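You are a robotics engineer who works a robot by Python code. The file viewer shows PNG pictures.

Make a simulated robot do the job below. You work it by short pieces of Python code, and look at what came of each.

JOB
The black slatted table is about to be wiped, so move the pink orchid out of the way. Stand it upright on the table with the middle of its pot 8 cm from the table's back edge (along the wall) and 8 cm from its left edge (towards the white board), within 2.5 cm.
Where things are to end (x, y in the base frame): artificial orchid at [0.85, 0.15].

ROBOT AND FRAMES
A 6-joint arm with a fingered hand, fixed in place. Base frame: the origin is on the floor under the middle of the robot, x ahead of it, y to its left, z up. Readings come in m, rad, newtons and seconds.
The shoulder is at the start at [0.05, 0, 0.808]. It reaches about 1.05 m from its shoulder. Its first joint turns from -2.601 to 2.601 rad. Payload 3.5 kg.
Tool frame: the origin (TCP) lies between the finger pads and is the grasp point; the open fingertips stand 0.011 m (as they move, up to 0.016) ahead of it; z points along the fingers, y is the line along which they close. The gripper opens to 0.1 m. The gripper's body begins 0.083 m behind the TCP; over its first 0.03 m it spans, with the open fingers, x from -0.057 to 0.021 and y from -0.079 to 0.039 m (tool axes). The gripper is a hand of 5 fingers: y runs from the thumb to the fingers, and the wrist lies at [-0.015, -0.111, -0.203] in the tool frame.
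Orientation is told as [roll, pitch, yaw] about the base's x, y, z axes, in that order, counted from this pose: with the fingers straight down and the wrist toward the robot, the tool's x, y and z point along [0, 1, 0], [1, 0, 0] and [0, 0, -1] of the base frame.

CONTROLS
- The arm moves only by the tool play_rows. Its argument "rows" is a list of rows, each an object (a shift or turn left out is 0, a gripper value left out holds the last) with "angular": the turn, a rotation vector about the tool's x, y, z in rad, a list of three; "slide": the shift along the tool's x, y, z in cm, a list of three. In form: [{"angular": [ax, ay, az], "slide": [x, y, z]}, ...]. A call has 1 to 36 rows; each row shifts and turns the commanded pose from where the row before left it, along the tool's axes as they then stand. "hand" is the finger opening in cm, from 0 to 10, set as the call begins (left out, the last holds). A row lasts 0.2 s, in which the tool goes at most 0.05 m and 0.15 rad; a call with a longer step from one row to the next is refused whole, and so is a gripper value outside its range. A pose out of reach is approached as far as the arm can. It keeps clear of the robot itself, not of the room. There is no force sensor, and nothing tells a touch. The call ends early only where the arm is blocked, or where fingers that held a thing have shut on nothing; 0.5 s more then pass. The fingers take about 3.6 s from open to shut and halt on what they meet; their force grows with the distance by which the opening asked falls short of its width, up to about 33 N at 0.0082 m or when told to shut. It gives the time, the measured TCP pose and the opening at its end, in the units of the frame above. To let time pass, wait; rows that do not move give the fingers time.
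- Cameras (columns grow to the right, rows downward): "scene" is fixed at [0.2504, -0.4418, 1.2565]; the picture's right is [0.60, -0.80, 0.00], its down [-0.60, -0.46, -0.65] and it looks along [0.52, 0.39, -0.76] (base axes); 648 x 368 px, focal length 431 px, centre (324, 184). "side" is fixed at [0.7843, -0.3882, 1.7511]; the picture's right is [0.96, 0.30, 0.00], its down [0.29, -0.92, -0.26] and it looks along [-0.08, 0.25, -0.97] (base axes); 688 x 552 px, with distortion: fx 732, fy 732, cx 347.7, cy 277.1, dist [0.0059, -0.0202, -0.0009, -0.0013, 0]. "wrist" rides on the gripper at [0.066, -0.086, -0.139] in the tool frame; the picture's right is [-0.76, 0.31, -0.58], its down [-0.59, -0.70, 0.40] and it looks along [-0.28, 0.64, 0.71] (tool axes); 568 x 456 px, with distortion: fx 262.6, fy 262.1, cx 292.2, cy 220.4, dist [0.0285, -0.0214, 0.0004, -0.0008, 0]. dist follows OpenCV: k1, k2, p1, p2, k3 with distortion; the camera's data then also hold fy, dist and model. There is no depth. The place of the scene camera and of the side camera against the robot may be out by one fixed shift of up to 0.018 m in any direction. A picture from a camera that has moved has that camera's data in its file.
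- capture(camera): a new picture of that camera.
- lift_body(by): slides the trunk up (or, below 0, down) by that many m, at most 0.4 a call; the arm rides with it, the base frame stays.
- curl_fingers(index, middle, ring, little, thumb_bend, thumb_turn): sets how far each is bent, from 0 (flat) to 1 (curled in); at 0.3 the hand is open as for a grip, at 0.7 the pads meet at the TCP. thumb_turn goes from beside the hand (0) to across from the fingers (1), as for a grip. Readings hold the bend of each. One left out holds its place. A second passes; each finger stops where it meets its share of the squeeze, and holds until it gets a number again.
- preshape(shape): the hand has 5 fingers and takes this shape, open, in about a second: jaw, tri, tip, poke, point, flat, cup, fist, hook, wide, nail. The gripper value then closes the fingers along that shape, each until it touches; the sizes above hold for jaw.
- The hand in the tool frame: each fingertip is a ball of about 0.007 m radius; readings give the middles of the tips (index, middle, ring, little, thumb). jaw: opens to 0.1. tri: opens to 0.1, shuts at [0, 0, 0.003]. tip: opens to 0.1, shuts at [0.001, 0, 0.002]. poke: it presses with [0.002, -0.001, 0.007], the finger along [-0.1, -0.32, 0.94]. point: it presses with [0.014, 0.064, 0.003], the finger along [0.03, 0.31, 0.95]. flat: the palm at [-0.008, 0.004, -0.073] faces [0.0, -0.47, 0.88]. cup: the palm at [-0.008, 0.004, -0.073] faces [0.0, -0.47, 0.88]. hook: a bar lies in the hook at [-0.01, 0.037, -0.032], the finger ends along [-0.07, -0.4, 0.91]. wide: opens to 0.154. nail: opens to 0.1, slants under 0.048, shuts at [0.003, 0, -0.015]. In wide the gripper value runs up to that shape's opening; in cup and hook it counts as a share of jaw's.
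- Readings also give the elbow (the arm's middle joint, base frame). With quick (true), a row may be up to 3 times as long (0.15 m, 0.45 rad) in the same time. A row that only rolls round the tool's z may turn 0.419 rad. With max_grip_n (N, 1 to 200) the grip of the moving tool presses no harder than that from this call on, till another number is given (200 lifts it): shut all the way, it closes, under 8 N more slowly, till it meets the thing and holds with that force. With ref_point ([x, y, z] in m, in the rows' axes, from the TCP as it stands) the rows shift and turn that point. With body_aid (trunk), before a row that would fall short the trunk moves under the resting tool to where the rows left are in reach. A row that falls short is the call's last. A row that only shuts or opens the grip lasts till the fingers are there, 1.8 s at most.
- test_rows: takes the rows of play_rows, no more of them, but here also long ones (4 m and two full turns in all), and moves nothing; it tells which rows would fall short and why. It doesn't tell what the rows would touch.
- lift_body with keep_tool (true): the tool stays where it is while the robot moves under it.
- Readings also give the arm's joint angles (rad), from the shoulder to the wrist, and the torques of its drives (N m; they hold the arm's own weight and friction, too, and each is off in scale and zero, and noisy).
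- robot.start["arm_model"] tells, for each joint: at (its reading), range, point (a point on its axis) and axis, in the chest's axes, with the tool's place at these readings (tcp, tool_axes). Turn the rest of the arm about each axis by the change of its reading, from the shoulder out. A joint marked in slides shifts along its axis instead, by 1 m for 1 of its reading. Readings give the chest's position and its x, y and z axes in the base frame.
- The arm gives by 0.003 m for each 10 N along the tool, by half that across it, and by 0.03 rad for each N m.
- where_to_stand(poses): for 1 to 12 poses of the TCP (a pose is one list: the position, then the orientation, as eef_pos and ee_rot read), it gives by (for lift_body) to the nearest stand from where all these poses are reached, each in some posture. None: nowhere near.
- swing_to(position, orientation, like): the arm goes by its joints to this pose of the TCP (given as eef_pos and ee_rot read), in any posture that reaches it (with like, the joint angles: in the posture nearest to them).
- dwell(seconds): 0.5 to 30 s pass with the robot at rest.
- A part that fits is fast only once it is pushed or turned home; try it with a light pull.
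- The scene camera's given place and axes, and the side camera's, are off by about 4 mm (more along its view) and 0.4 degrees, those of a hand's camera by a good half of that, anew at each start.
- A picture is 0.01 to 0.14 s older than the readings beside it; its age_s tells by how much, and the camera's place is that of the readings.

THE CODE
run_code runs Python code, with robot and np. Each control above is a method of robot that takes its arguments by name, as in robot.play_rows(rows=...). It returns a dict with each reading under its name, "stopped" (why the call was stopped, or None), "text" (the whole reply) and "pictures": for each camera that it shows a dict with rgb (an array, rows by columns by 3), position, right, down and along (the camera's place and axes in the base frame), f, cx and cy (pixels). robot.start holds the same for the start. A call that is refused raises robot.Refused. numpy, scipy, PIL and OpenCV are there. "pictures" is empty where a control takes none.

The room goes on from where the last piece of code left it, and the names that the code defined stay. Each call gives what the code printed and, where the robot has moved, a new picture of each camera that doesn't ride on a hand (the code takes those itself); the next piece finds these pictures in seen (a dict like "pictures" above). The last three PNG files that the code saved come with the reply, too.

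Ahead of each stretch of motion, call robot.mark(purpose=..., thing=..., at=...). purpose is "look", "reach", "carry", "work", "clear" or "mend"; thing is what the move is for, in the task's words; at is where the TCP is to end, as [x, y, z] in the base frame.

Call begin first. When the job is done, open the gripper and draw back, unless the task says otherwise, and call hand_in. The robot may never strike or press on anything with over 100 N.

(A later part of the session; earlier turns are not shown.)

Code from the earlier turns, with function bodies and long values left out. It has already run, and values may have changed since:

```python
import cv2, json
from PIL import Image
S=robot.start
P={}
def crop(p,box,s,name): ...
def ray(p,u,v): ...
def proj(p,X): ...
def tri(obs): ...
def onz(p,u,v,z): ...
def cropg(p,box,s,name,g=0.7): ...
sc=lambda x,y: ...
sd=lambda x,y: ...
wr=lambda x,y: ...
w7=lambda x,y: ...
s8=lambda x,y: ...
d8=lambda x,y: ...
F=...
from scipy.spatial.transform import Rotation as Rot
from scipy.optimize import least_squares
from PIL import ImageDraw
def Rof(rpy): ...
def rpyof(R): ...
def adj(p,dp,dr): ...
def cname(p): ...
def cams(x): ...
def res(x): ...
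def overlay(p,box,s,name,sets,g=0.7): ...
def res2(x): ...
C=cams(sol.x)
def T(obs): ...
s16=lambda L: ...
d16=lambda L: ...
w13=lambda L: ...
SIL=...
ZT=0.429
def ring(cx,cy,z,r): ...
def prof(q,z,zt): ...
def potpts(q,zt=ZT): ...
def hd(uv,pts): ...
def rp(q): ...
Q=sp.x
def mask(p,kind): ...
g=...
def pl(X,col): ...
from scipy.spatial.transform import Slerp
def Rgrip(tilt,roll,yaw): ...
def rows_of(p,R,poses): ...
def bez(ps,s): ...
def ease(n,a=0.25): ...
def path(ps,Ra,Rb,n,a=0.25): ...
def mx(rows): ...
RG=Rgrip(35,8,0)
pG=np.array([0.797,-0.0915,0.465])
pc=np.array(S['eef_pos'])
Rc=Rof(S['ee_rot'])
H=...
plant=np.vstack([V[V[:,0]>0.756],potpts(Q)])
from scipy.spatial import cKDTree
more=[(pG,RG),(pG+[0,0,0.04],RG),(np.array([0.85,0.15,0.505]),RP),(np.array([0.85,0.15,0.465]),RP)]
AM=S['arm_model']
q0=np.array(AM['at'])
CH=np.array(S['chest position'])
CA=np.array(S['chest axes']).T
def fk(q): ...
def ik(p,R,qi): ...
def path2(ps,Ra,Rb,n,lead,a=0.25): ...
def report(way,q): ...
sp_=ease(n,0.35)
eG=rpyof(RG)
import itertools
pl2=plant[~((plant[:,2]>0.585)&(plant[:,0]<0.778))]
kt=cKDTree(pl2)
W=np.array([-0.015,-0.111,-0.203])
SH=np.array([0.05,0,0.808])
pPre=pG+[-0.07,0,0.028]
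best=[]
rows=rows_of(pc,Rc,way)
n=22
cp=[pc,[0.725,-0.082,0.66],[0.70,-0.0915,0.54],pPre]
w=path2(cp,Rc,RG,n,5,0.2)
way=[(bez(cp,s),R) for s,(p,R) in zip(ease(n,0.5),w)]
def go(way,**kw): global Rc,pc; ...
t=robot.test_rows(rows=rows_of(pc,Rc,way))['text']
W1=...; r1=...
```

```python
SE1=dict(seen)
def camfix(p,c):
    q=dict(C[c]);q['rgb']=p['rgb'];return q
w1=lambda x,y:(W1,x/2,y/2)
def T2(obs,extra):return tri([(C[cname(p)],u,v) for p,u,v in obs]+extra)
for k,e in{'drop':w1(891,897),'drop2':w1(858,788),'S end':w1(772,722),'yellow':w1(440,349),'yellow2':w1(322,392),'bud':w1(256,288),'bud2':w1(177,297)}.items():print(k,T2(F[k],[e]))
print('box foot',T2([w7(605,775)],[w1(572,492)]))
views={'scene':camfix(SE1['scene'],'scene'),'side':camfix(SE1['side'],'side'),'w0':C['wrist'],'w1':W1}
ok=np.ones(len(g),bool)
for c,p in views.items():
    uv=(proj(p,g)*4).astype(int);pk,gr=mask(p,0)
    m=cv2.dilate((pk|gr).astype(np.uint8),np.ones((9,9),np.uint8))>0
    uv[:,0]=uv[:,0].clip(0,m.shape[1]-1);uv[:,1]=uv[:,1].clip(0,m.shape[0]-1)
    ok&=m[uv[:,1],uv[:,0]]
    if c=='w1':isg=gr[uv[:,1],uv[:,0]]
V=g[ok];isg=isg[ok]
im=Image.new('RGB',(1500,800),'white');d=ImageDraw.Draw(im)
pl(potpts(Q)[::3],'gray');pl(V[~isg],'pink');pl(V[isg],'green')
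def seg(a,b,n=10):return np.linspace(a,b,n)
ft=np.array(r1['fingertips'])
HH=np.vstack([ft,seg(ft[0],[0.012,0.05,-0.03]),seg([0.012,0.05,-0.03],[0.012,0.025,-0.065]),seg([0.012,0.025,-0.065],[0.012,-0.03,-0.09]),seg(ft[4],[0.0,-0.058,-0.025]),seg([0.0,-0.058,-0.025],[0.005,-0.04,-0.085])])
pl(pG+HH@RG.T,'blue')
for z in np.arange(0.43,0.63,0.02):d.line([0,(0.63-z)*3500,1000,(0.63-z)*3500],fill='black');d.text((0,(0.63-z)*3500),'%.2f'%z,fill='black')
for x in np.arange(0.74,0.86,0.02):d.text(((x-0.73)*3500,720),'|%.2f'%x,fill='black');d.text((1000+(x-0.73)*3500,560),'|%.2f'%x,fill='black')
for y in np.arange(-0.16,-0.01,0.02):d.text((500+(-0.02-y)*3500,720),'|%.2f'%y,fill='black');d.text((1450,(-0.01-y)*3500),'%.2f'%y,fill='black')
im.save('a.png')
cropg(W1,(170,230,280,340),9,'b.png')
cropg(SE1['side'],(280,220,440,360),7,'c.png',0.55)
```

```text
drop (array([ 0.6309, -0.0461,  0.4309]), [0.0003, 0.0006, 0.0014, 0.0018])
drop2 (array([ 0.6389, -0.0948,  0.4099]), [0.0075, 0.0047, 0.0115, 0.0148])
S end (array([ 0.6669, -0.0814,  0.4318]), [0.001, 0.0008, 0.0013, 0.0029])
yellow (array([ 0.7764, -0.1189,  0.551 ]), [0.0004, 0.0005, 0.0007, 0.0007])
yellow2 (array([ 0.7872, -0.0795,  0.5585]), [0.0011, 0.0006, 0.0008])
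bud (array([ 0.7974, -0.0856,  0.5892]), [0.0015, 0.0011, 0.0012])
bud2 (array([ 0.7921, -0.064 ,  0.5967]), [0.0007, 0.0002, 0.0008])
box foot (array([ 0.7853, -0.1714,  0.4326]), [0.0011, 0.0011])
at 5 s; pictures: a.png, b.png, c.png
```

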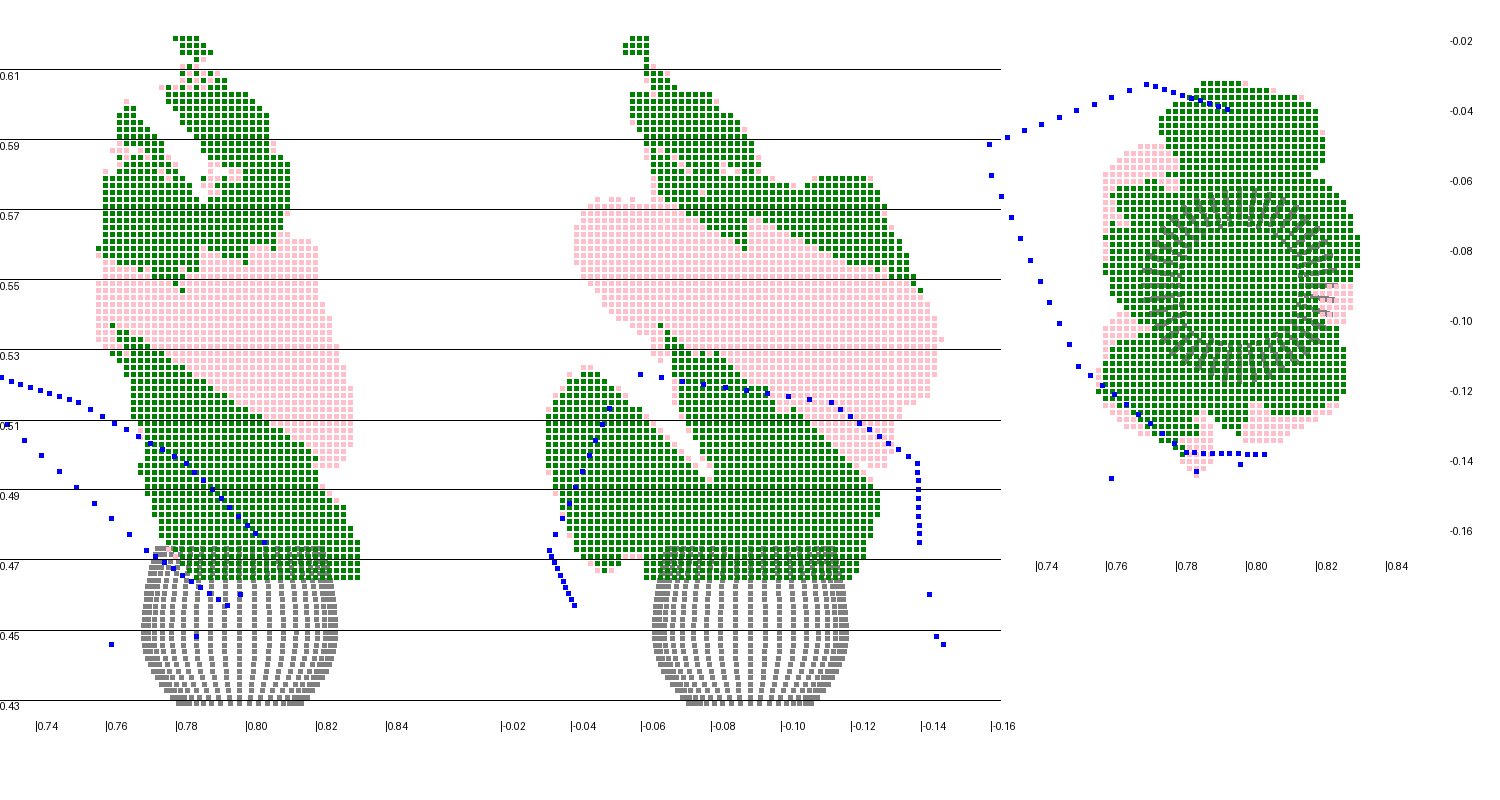

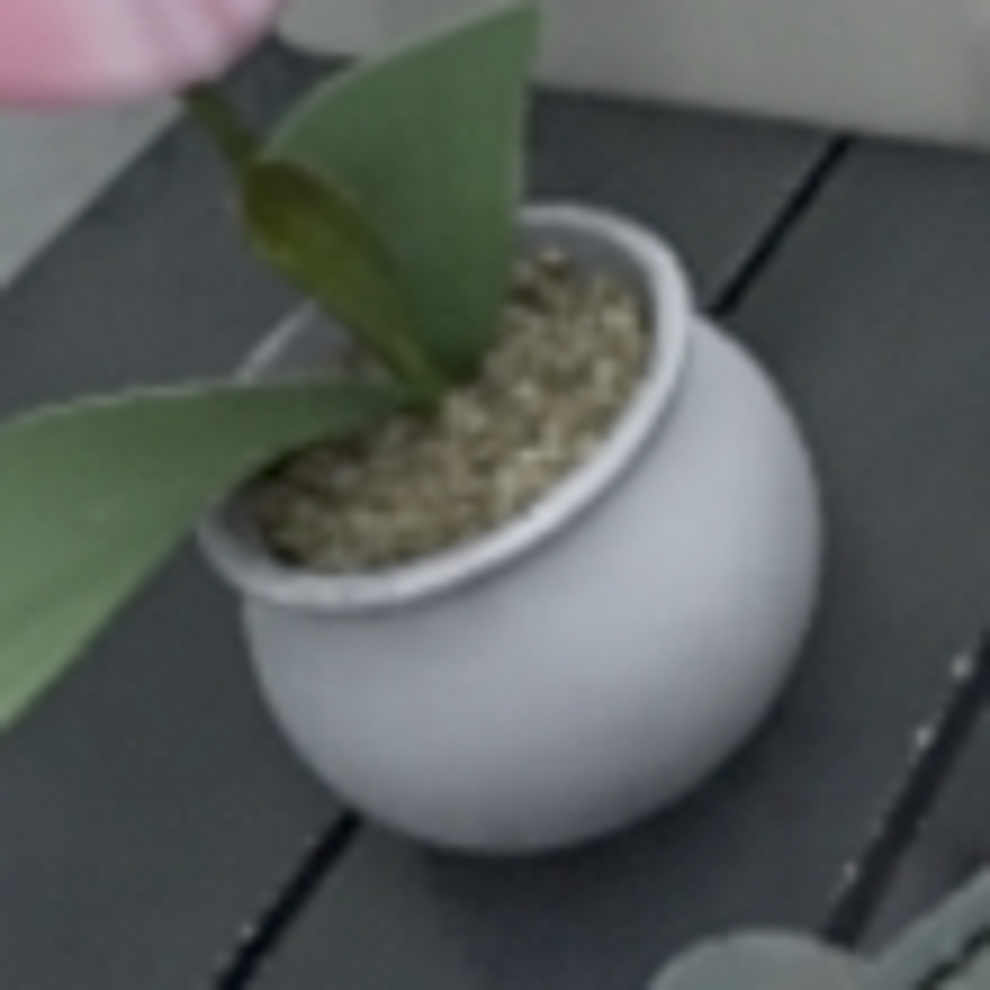

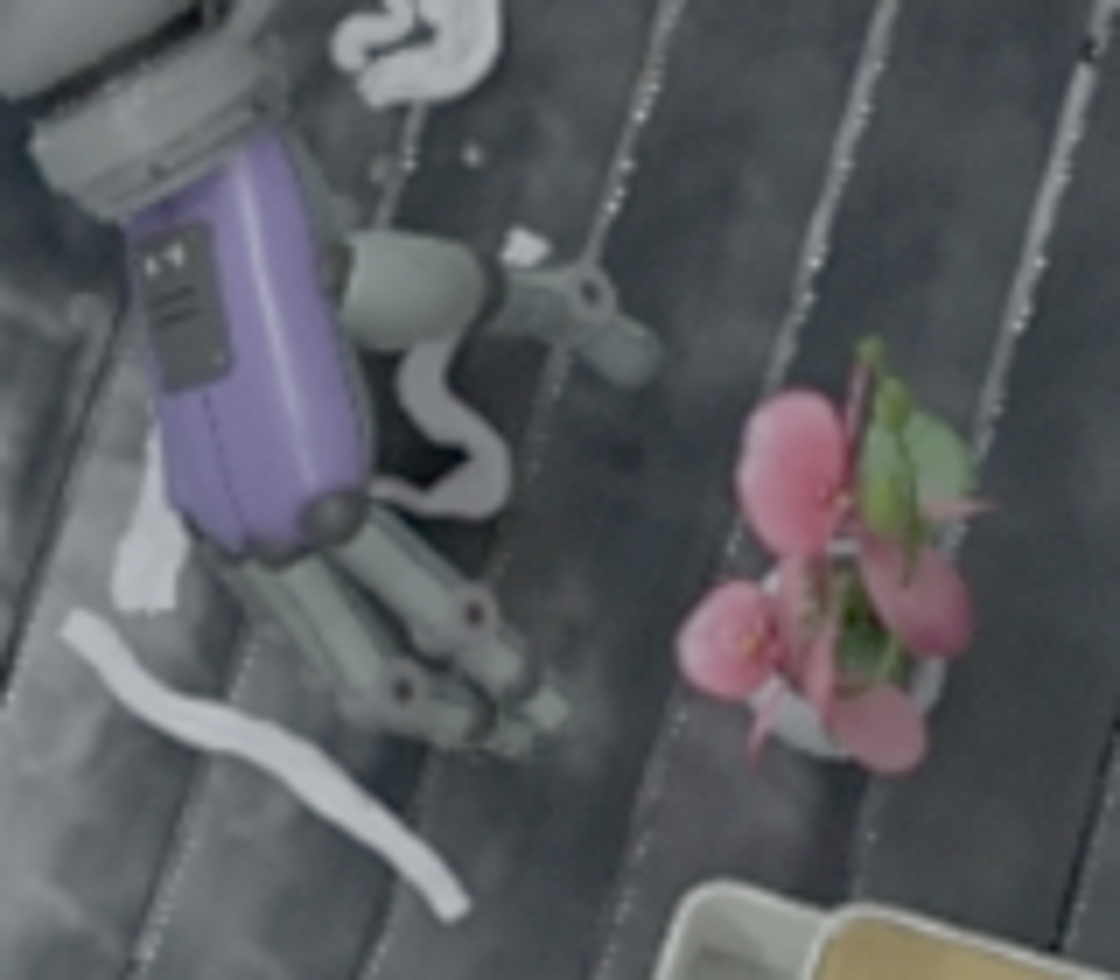

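```python
ZT=0.430
d7=lambda x,y:(P['side'],280+x/7,220+y/7)
print('leaf tip',T2([w7(190,358)],[w1(297,633)]))
print('leaf front edge',T2([w7(270,425)],[w1(355,610)]))
print('right leaf tip',T2([s8(533,562)],[w1(459,462)]))
print('right petal front',T2([w7(585,705),d7(680,645),s8(440,560)],[w1(492,402)]))
print('hanging petal',T2([w7(728,638),d7(753,768),s8(553,553)],[]))
print('left petal front',T2([w7(345,545),d7(740,465),s8(305,463)],[w1(365,480)]))
w9=lambda L:np.array([[170+x/9,230+y/9] for x,y in L])
SIL2=dict(SIL);SIL2['wrist']=SIL['wrist'][:-2];SIL2['w1']=w9([(245,625),(280,705),(350,790),(430,838),(520,853),(620,830),(720,760),(790,665),(820,550),(800,440),(745,350)])
C2=dict(C);C2['w1']=W1
def rs(q):
    r=[]
    for c in SIL2:
        for u,v in SIL2[c]:
            o,dv=ray(C2[c],u,v);r.append((np.linalg.norm(np.cross(q[:3]-o,dv))-q[3])/(0.0005 if c=='w1' else 0.001))
    return r
so=least_squares(rs,[0.798,-0.092,0.45,0.027]);print(so.x.round(4),so.cost)
```

```text
leaf tip (array([ 0.7895, -0.0345,  0.503 ]), [0.0025, 0.0025])
leaf front edge (array([ 0.7934, -0.0539,  0.4876]), [0.0037, 0.0037])
right leaf tip (array([ 0.8036, -0.1257,  0.4915]), [0.001, 0.001])
right petal front (array([ 0.7615, -0.1206,  0.5311]), [0.0027, 0.0018, 0.0005, 0.0024])
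hanging petal (array([ 0.7855, -0.1434,  0.5294]), [0.0013, 0.0002, 0.0014])
left petal front (array([ 0.7643, -0.0708,  0.5367]), [0.0023, 0.0036, 0.0025, 0.0074])
[ 0.7977 -0.092   0.4498  0.0273] 9.983684764478829
at 5 s; pictures: none, as the robot has not moved
```

```python
Rm=Rof(r1['ee_rot']);pm=np.array(r1['eef_pos'])
for nm,ob,e in(('knuckle',d7(335,512),w1(752,345)),('pip',d7(474,612),w1(641,380)),('thumb ip',d7(591,290),w1(509,708))):
    X,er=T2([ob],[e]);print(nm,X,er,'tool',(Rm.T@(X-pm)).round(4),'at grip',(X-pm+pG).round(4))
pts=pm+HH@Rm.T
overlay(SE1['scene'],(260,180,370,260),10,'a.png',[(C['scene'],pts,'lime')])
overlay(SE1['side'],(280,220,440,360),7,'b.png',[(C['side'],pts,'lime')],0.55)
# where the petals will be relative to the hand at the grip, drawn in the present wrist picture
pet=np.array([[0.7615,-0.1206,0.5311],[0.762,-0.12,0.525],[0.7855,-0.1434,0.5294],[0.7643,-0.0708,0.5367]])
overlay(W1,(180,100,480,400),3,'c.png',[(W1,pts,'lime'),(W1,pet-(pG-pm),'red')])
```

```text
knuckle [ 0.6703 -0.1172  0.5512] [0.0014, 0.0014] tool [ 0.0118  0.0274 -0.0794] at grip [ 0.7408 -0.1169  0.5232]
pip [ 0.7083 -0.1277  0.5338] [0.0017, 0.0017] tool [ 0.0177  0.0388 -0.0383] at grip [ 0.7788 -0.1274  0.5058]
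thumb ip [ 0.7113 -0.0323  0.5042] [0.0006, 0.0006] tool [ 0.009  -0.0588 -0.0189] at grip [ 0.7818 -0.032   0.4762]
at 5 s; pictures: a.png, b.png, c.png
```

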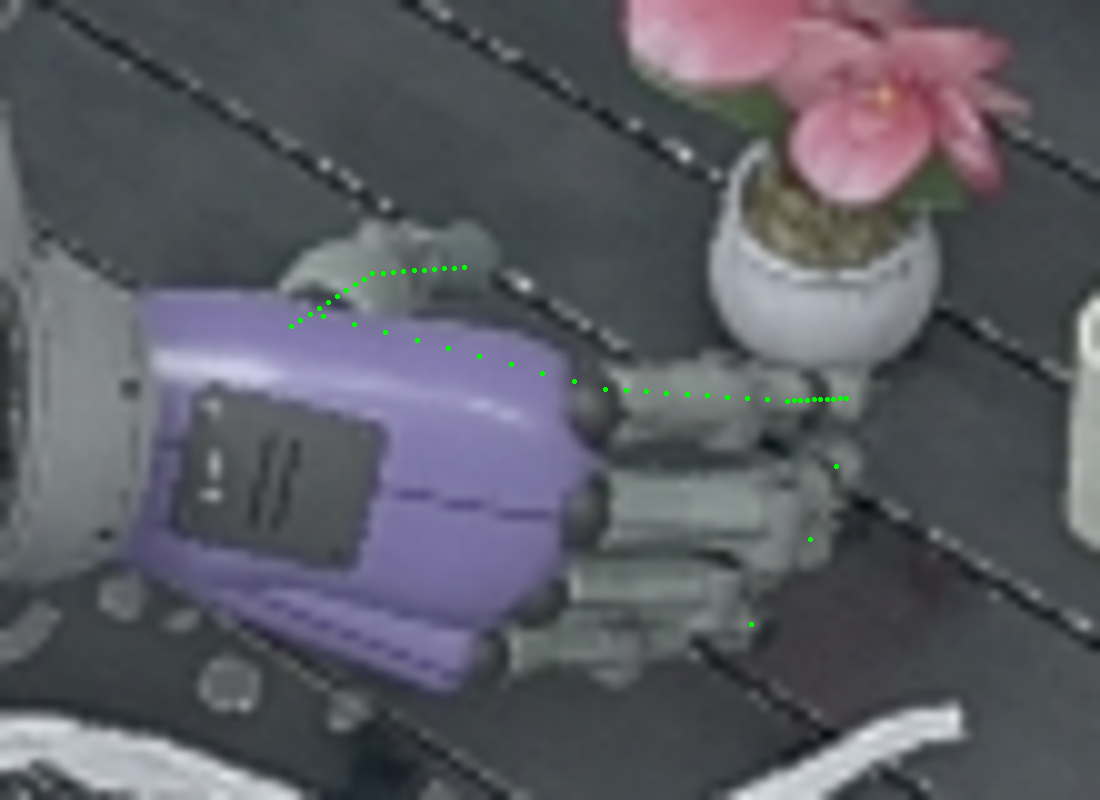

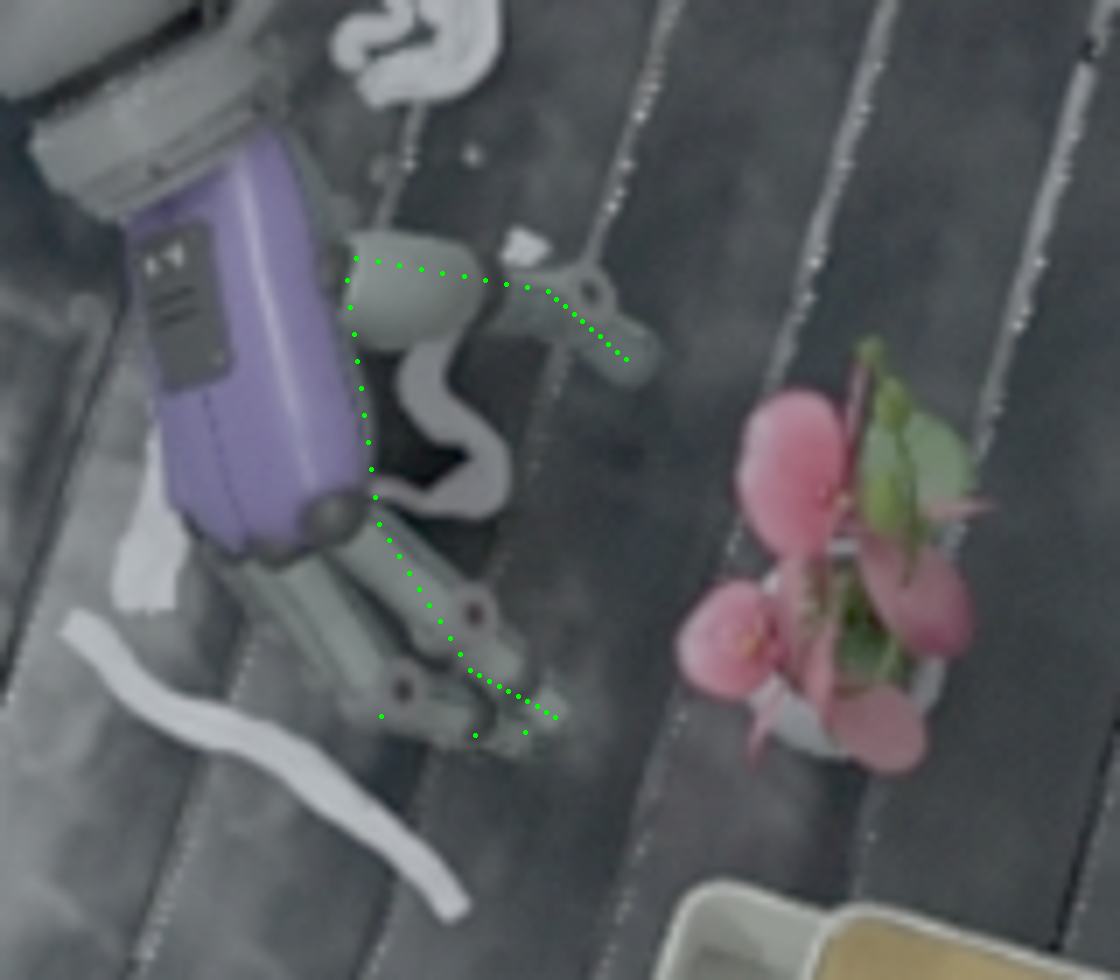

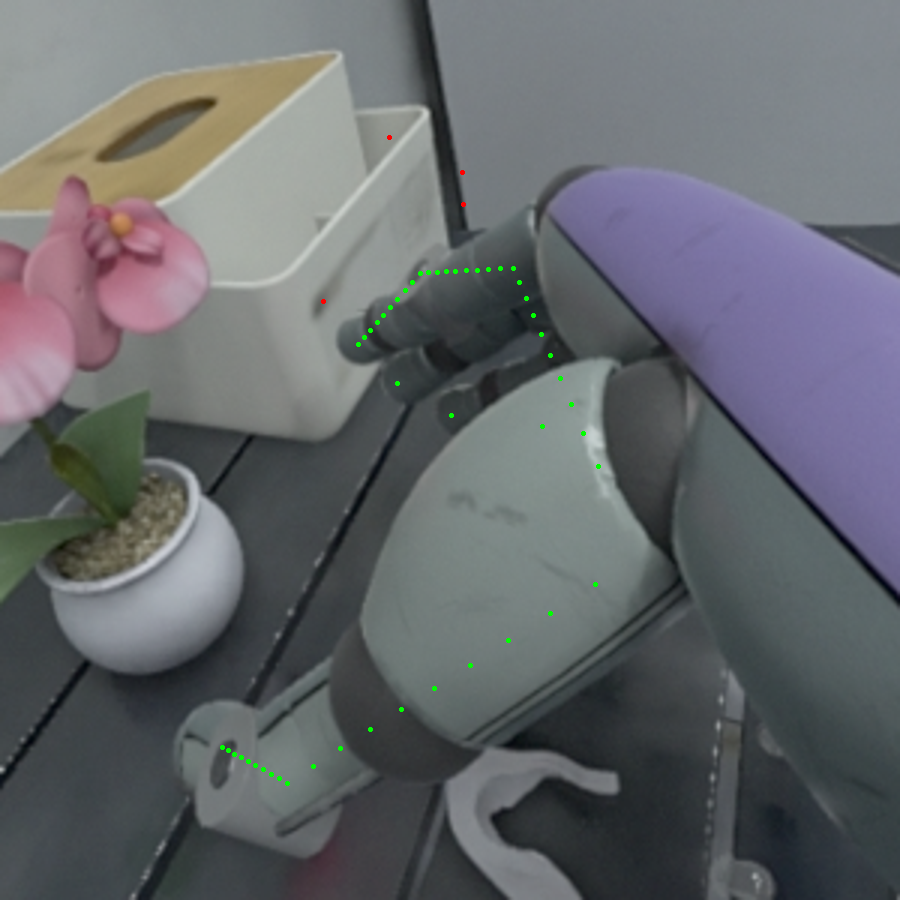

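```python
POT=np.array([0.798,-0.092,0.450])
RG=Rgrip(35,11,-10)
ct=np.array([[0.006,0.031,0.003],[-0.0105,0.034,0.006],[-0.027,0.03,0.003],[-0.043,0.027,-0.013],[-0.0005,-0.035,0.005]])
off=ct@RG.T;mid=(off[1]+off[4])/2
fw=RG[:,2]*[1,1,0];fw/=np.linalg.norm(fw)
pG=POT-mid+0.0015*fw;pG[2]=0.4638
print(pG.round(4));print((pG+off).round(4));print((pG+ft@RG.T).round(4))
way=path([pc,pc+[0.018,0.002,-0.018],pG-0.04*fw+[0,0,0.001],pG],Rc,RG,10,0.3)
H=np.vstack([ft,[[0.0118,0.0274,-0.0794],[0.009,0.0388,-0.0383],[0,-0.0588,-0.0189]]])
kt=cKDTree(np.vstack([potpts(Q),pet[[0,2,3]],[[0.7895,-0.0345,0.503],[0.7934,-0.0539,0.4876],[0.8036,-0.1257,0.4915]]]))
H=np.vstack([H,seg(H[5],H[6]),seg(H[6],H[0]),seg(H[7],H[4])])
pT=pG+np.r_[np.array([0.85,0.15])-POT[:2],0]
more=[(pG+[0,0,0.04],RG),(pT+[0,0,0.04],RG),(pT,RG)]
report(way+more,np.array(r1['joint angles']))
print(robot.test_rows(rows=rows_of(pc,Rc,way+more))['text'])
```

```text
[ 0.7982 -0.0915  0.4638]
[[ 0.8022 -0.1219  0.4717]
 [ 0.7948 -0.1268  0.4572]
 [ 0.7829 -0.1239  0.4451]
 [ 0.7608 -0.1201  0.4409]
 [ 0.8042 -0.0577  0.4551]]
[[ 0.7998 -0.1401  0.4758]
 [ 0.7924 -0.1426  0.4611]
 [ 0.7797 -0.1433  0.4493]
 [ 0.7553 -0.1417  0.4471]
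 [ 0.8036 -0.0418  0.4536]]
[ 0.728 -0.091  0.492] plant 0.035 table 0.035 [-0.04  1.14 -0.    0.06 -1.45 -0.68  2.84]
[ 0.732 -0.091  0.488] plant 0.035 table 0.031 [-0.04  1.14  0.    0.07 -1.45 -0.69  2.85]
[ 0.738 -0.09   0.483] plant 0.035 table 0.026 [-0.05  1.14 -0.    0.08 -1.46 -0.72  2.86]
[ 0.746 -0.089  0.477] plant 0.034 table 0.021 [-0.06  1.14 -0.    0.09 -1.45 -0.75  2.86]
[ 0.755 -0.088  0.472] plant 0.029 table 0.016 [-0.07  1.14 -0.    0.11 -1.45 -0.78  2.87]
[ 0.764 -0.088  0.468] plant 0.023 table 0.013 [-0.07  1.14  0.    0.12 -1.44 -0.8   2.87]
[ 0.776 -0.089  0.466] plant 0.018 table 0.01 [-0.08  1.14  0.    0.13 -1.44 -0.83  2.86]
[ 0.788 -0.09   0.464] plant 0.016 table 0.009 [-0.08  1.15  0.    0.15 -1.43 -0.85  2.86]
[ 0.795 -0.091  0.464] plant 0.012 table 0.009 [-0.08  1.15 -0.    0.16 -1.42 -0.86  2.85]
[ 0.798 -0.091  0.464] plant 0.01 table 0.009 [-0.08  1.16 -0.    0.16 -1.42 -0.86  2.85]
[ 0.798 -0.091  0.504] plant -0.006 table 0.049 [-0.08  1.21 -0.    0.14 -1.37 -0.87  2.77]
[0.85  0.151 0.504] plant 0.129 table 0.049 [-0.43  1.27 -0.    0.25 -1.28 -1.21  2.81]
[0.85  0.151 0.464] plant 0.139 table 0.009 [-0.43  1.22  0.    0.26 -1.3  -1.19  2.86]
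every row is in reach
fingertips at the last pose, as now bent (base frame): [[0.852, 0.101, 0.476], [0.844, 0.099, 0.461], [0.832, 0.098, 0.45], [0.807, 0.101, 0.448], [0.856, 0.2, 0.455]]
at 5 s; pictures: scene, side
```

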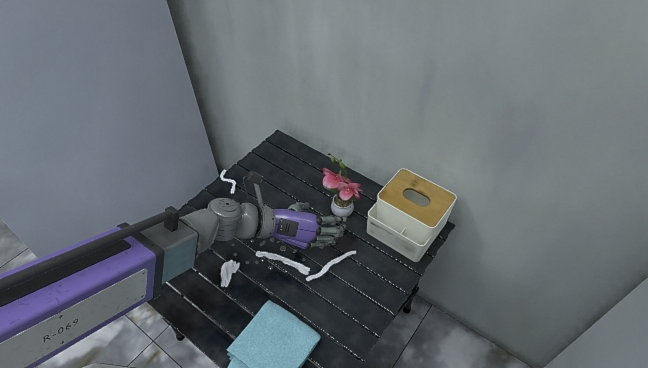

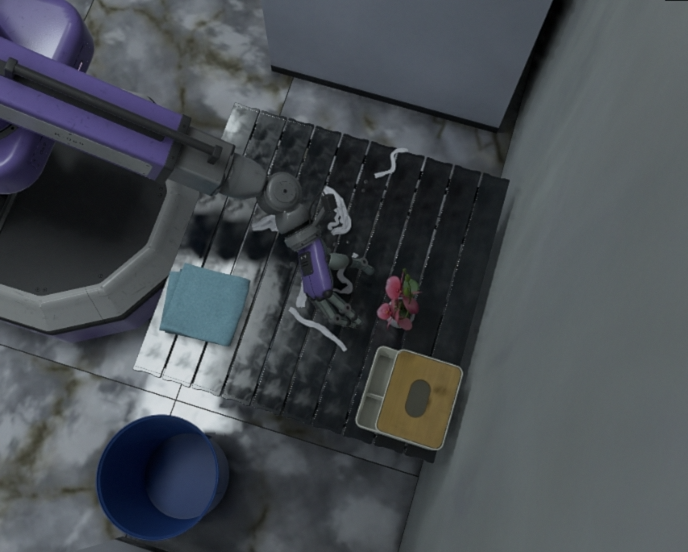

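```python
robot.mark(purpose='reach',thing='pink orchid',at=[float(a) for a in pG])
r2=go(way)
W2=robot.capture(camera='wrist')['pictures']['wrist']
overlay(W2,(0,0,568,456),2,'a.png',[(W2,ring(Q[0],Q[1],Q[4],Q[5])[::5],'red'),(W2,ring(Q[0],Q[1],Q[2],Q[3])[::5],'lime')])
p=robot.capture(camera='scene')['pictures']['scene'];cropg(p,(280,145,390,255),8,'b.png')
p=robot.capture(camera='side')['pictures']['side'];cropg(p,(320,235,450,365),7,'c.png',0.55)
```

```text
time: 7.4
eef_pos: [0.7981, -0.0902, 0.4637]
ee_rot: [0.947, -0.156, -1.63]
finger_gap: 0.0863
shape: jaw
bend: [0.35, 0.35, 0.36, 0.36, 0.36, 0.98]
fingertips: [[0.0062, 0.0497, 0.0013], [-0.0102, 0.0503, 0.0041], [-0.0272, 0.05, 0.0007], [-0.0432, 0.0496, -0.0179], [-0.0006, -0.0509, 0.0031]]
joint angles: [-0.077, 1.159, 0.0, 0.157, -1.419, -0.86, 2.843]
joint torques: [0.9, 20.15, 0.17, -12.61, -0.79, -0.21, 0.12]
elbow: [0.5412, 0.0356, 0.5933]
joints allow a turn about the tool's z of: [0.873, -1.222]
trunk travel left (down, up): [-0.303, 0.407]
chest position: [0.0005, 0.0002, 0.8079]
chest axes: [[1.0, 0.0, -0.0008], [0.0, 1.0, -0.0007], [0.0008, 0.0007, 1.0]]
stopped None err [-0.0001  0.0013 -0.0001] [0.001 0.004 0.004]
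at 7 s; pictures: scene, side, a.png, b.png, c.png
```

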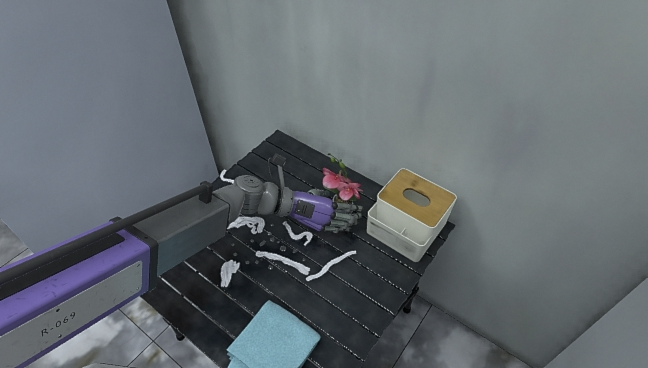

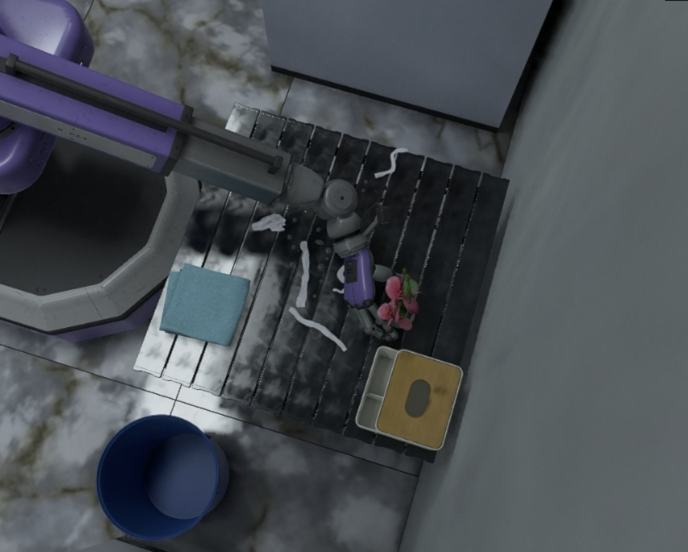

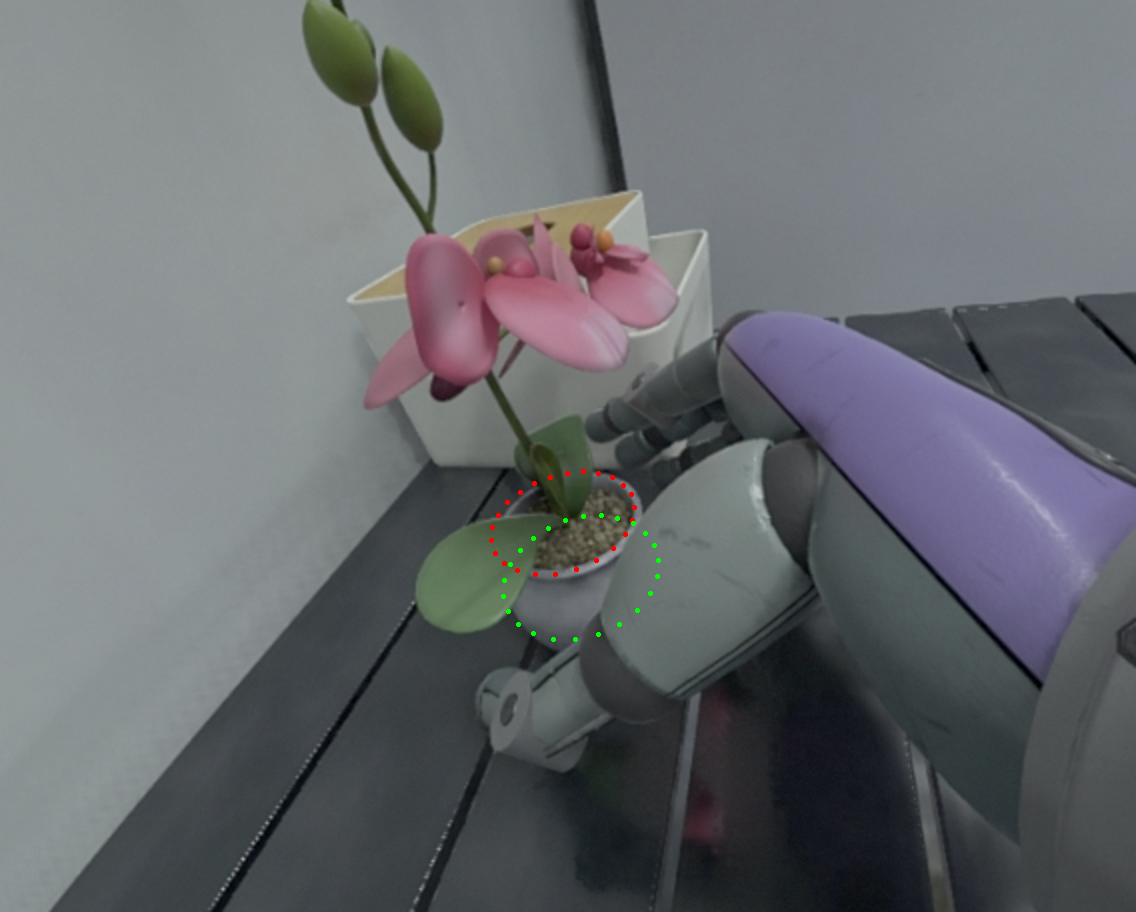

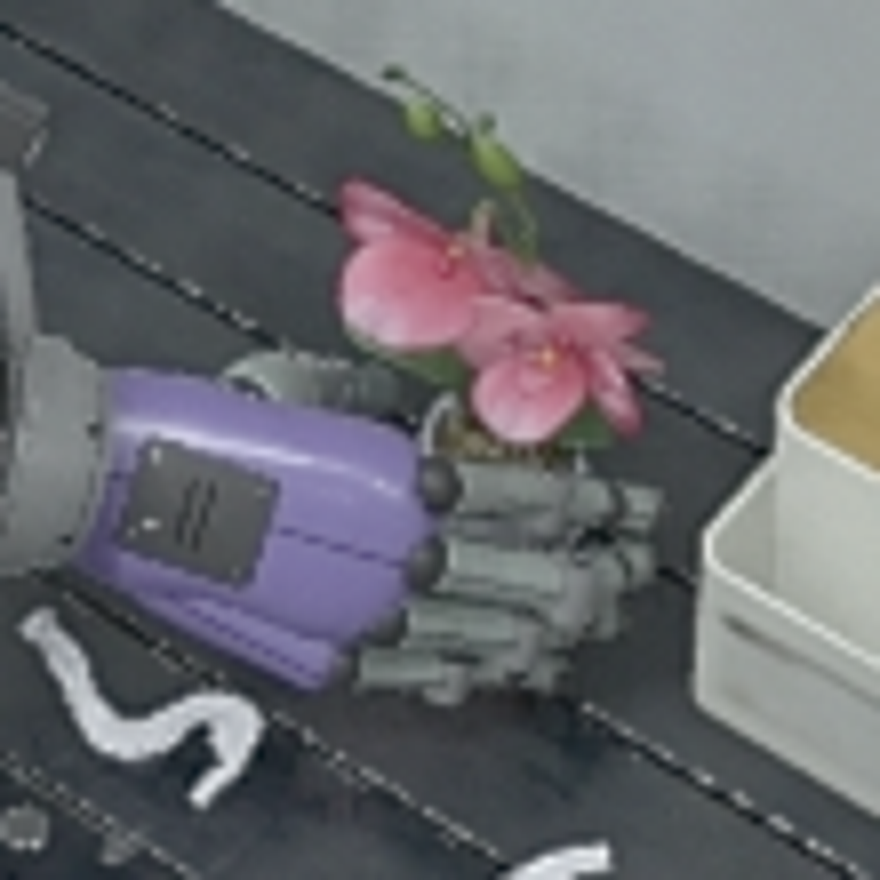

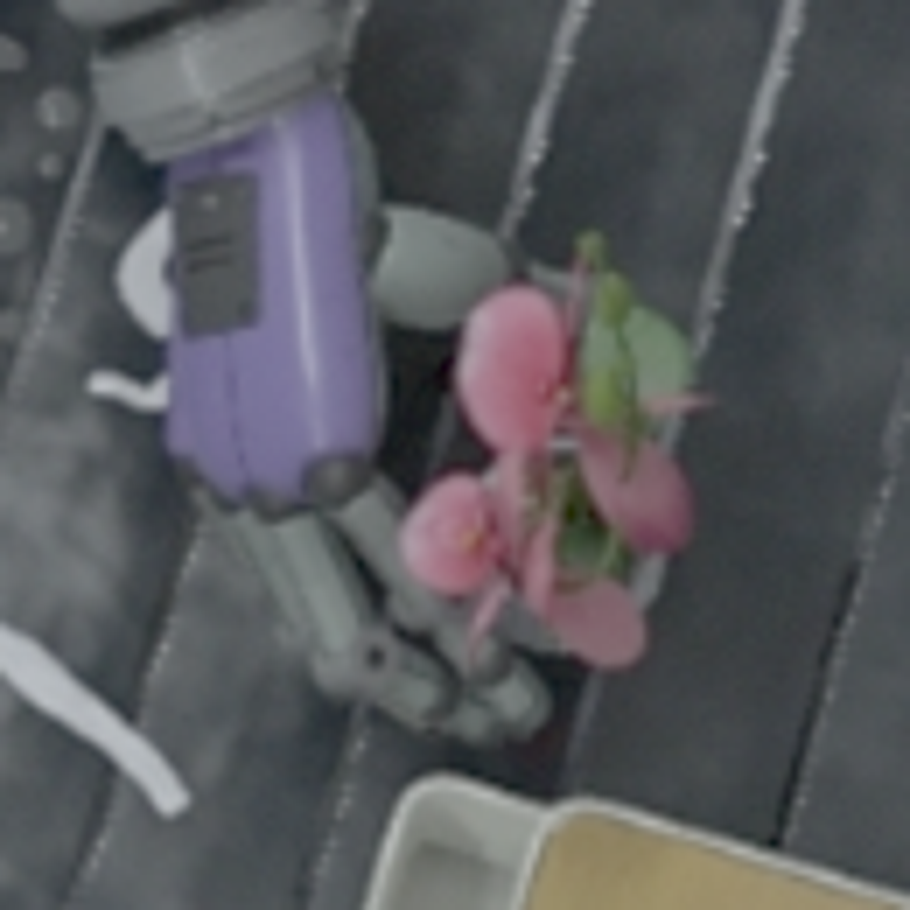

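```python
r3=go([(pc,Rc)],hand=3.8,max_grip_n=12)
def look(tag=None,boxs=(280,145,390,255),boxd=(320,235,450,365)):
    Wn=robot.capture(camera='wrist')['pictures']['wrist']
    overlay(Wn,(0,0,568,456),2,'a.png',[(W2,ring(Q[0],Q[1],Q[4],Q[5])[::5],'red')])
    a=robot.capture(camera='scene')['pictures']['scene'];cropg(a,boxs,8,'b.png')
    b=robot.capture(camera='side')['pictures']['side'];cropg(b,boxd,7,'c.png',0.55)
    return Wn,a,b
W3,_,_=look()
print((np.array(r3['eef_pos'])+np.array(r3['fingertips'])@Rof(r3['ee_rot']).T).round(4))
```

```text
time: 9.1
eef_pos: [0.7978, -0.0903, 0.4638]
ee_rot: [0.947, -0.156, -1.63]
finger_gap: 0.042
shape: jaw
bend: [0.54, 0.54, 0.57, 0.59, 0.54, 1.0]
fingertips: [[0.0054, 0.0263, 0.0045], [-0.0108, 0.0275, 0.0038], [-0.0271, 0.0236, 0.0011], [-0.0425, 0.0229, -0.0118], [0.0008, -0.0325, 0.0029]]
joint angles: [-0.077, 1.159, 0.0, 0.157, -1.419, -0.86, 2.843]
joint torques: [0.76, 19.4, 0.2, -10.59, -0.69, -0.04, 0.06]
elbow: [0.5412, 0.0356, 0.5933]
joints allow a turn about the tool's z of: [0.873, -1.222]
trunk travel left (down, up): [-0.303, 0.407]
chest position: [0.0004, 0.0001, 0.808]
chest axes: [[1.0, 0.0, -0.0007], [0.0, 1.0, -0.0007], [0.0007, 0.0007, 1.0]]
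stopped None err [-0.0004  0.0012  0.    ] [0.001 0.004 0.004]
[[ 0.8031 -0.1164  0.4696]
 [ 0.7929 -0.1189  0.4572]
 [ 0.7813 -0.1162  0.4451]
 [ 0.7619 -0.1151  0.4401]
 [ 0.8025 -0.0586  0.4577]]
at 9 s; pictures: scene, side, a.png, b.png, c.png
```

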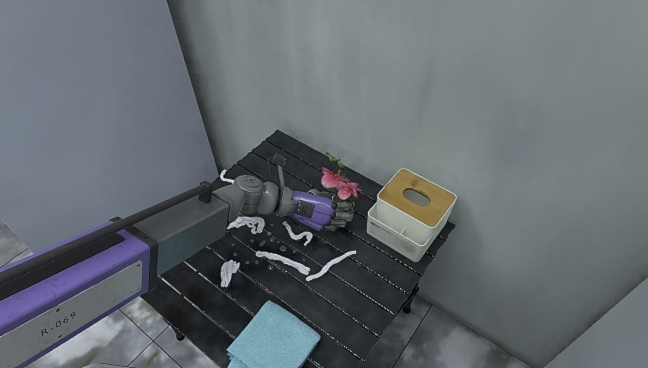

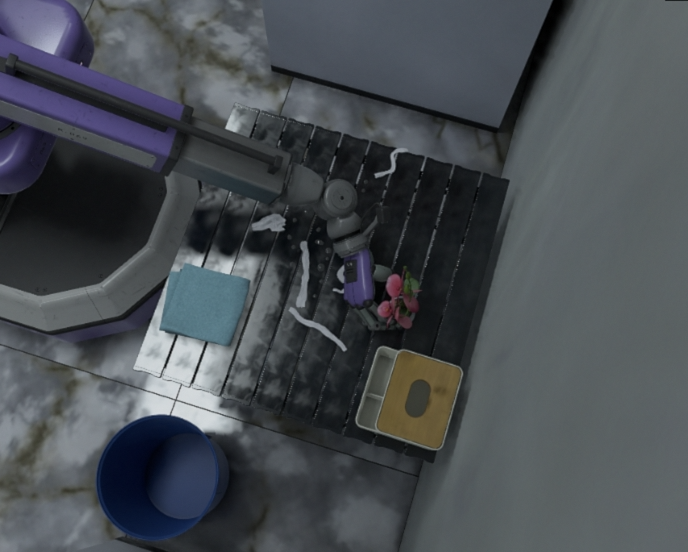

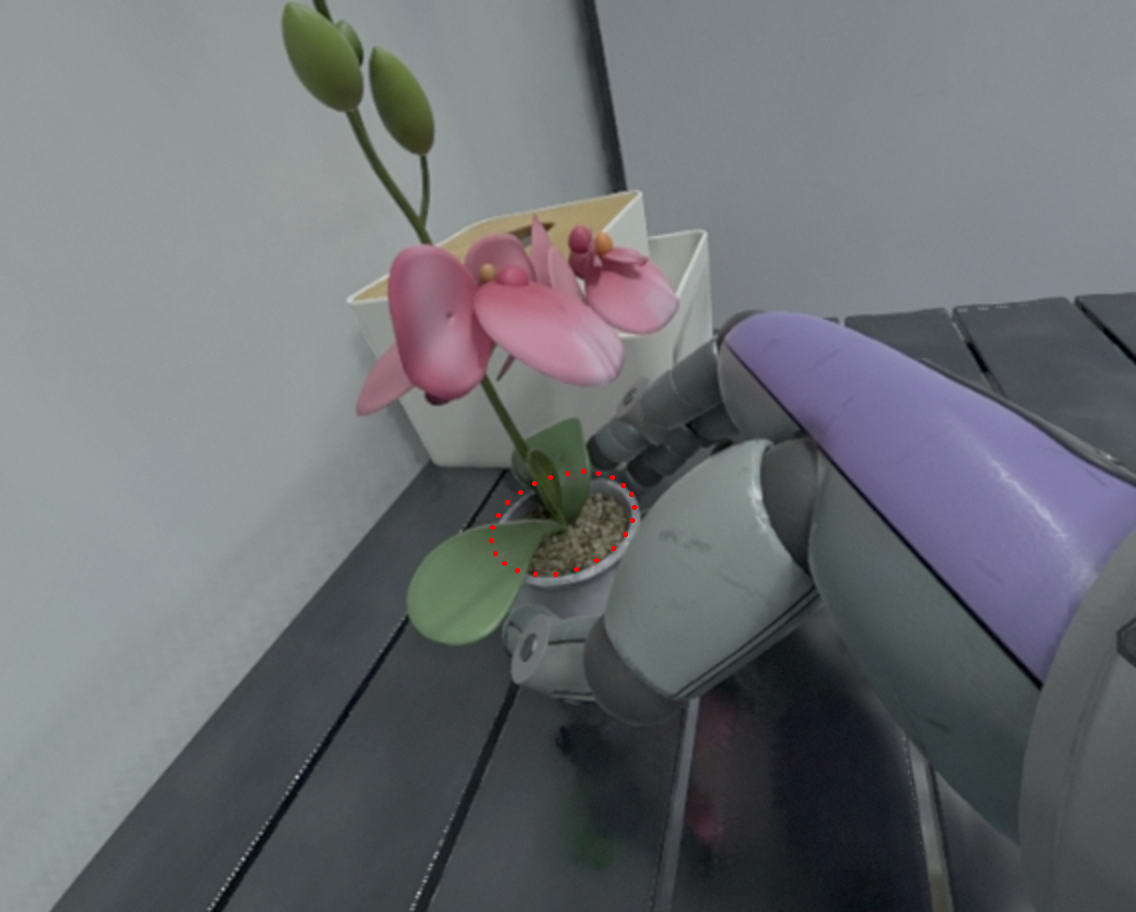

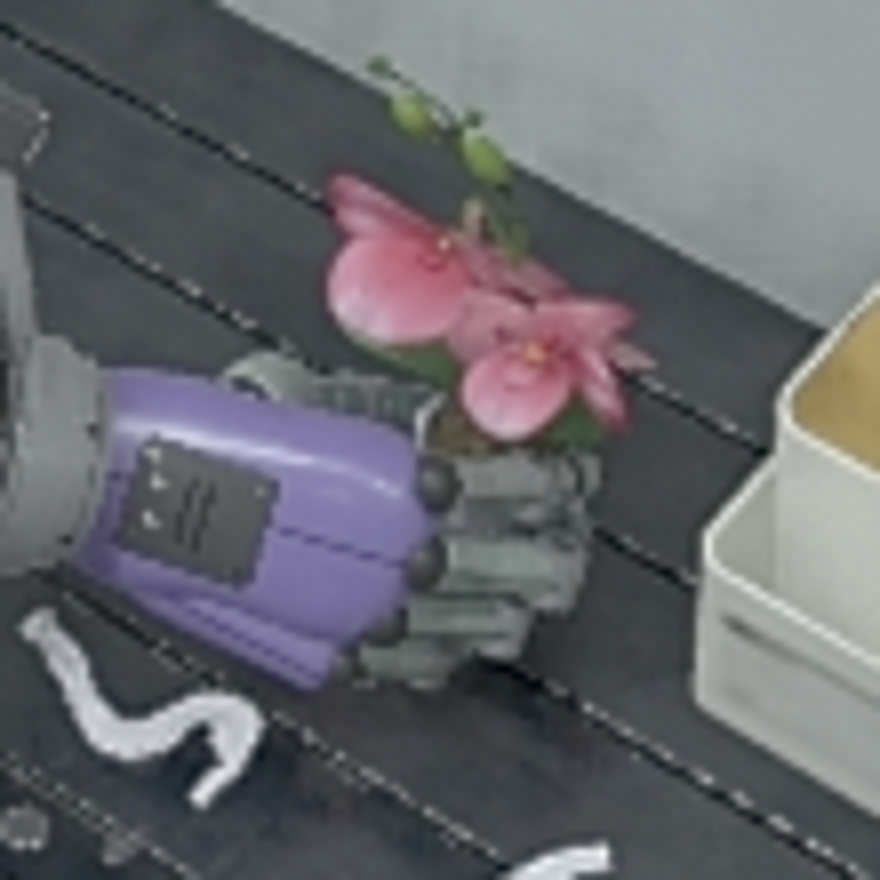

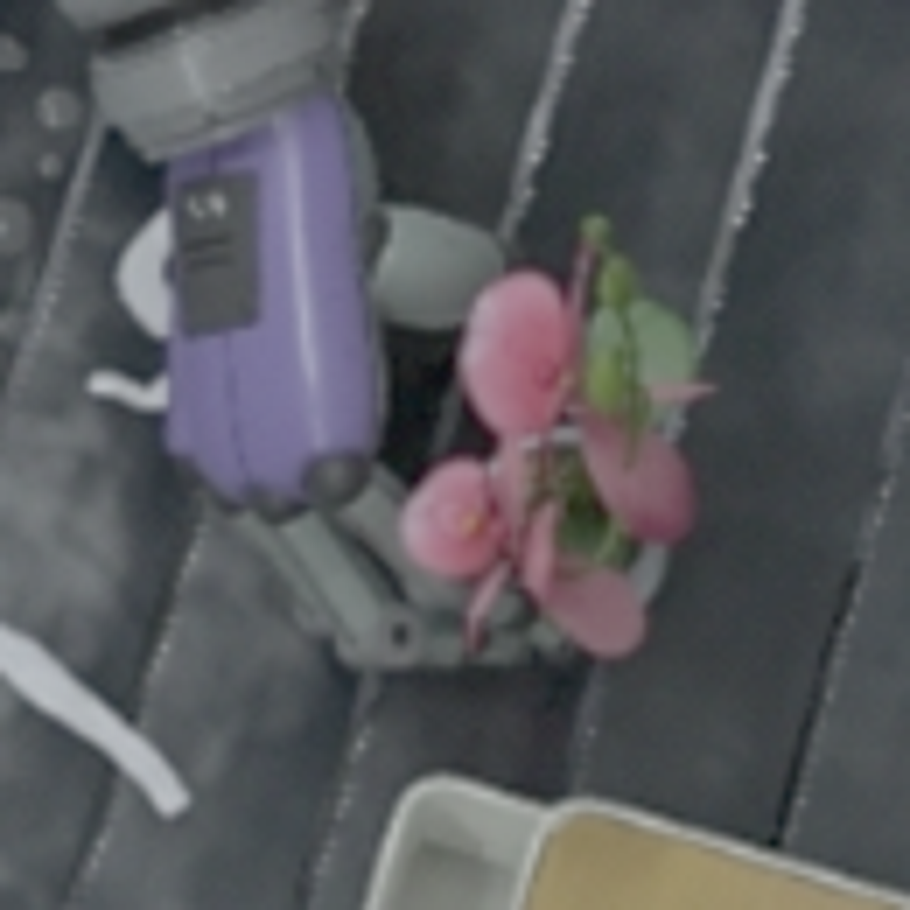

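```python
POTg=np.array([0.798,-0.089])
pT=pG+np.r_[np.array([0.85,0.15])-POTg,0]
robot.mark(purpose='carry',thing='pink orchid',at=[float(a) for a in pT])
r4=go(path([pc,pc+[0,0,0.015],pc+[0.001,0.005,0.026]],Rc,Rc,5,0.4),hand=3.2,max_grip_n=12)
W4,_,_=look()
```

```text
time: 10.5
eef_pos: [0.7989, -0.086, 0.491]
ee_rot: [0.947, -0.156, -1.63]
finger_gap: 0.0378
shape: jaw
bend: [0.55, 0.55, 0.59, 0.61, 0.54, 1.0]
fingertips: [[0.0055, 0.0245, 0.0043], [-0.0112, 0.0251, 0.0041], [-0.0281, 0.0215, 0.0011], [-0.0429, 0.0216, -0.012], [0.0, -0.034, 0.0026]]
joint angles: [-0.086, 1.197, 0.0, 0.148, -1.384, -0.874, 2.793]
joint torques: [1.2, 20.62, 0.2, -10.96, -1.06, -0.14, 0.24]
elbow: [0.5393, 0.0435, 0.6148]
joints allow a turn about the tool's z of: [0.873, -1.222]
trunk travel left (down, up): [-0.303, 0.407]
chest position: [0.0005, 0.0002, 0.8079]
chest axes: [[1.0, 0.0, -0.0009], [0.0, 1.0, -0.0007], [0.0009, 0.0007, 1.0]]
stopped None err [-0.0003  0.0005  0.0012] [0.001 0.004 0.004]
at 11 s; pictures: scene, side, a.png, b.png, c.png
```

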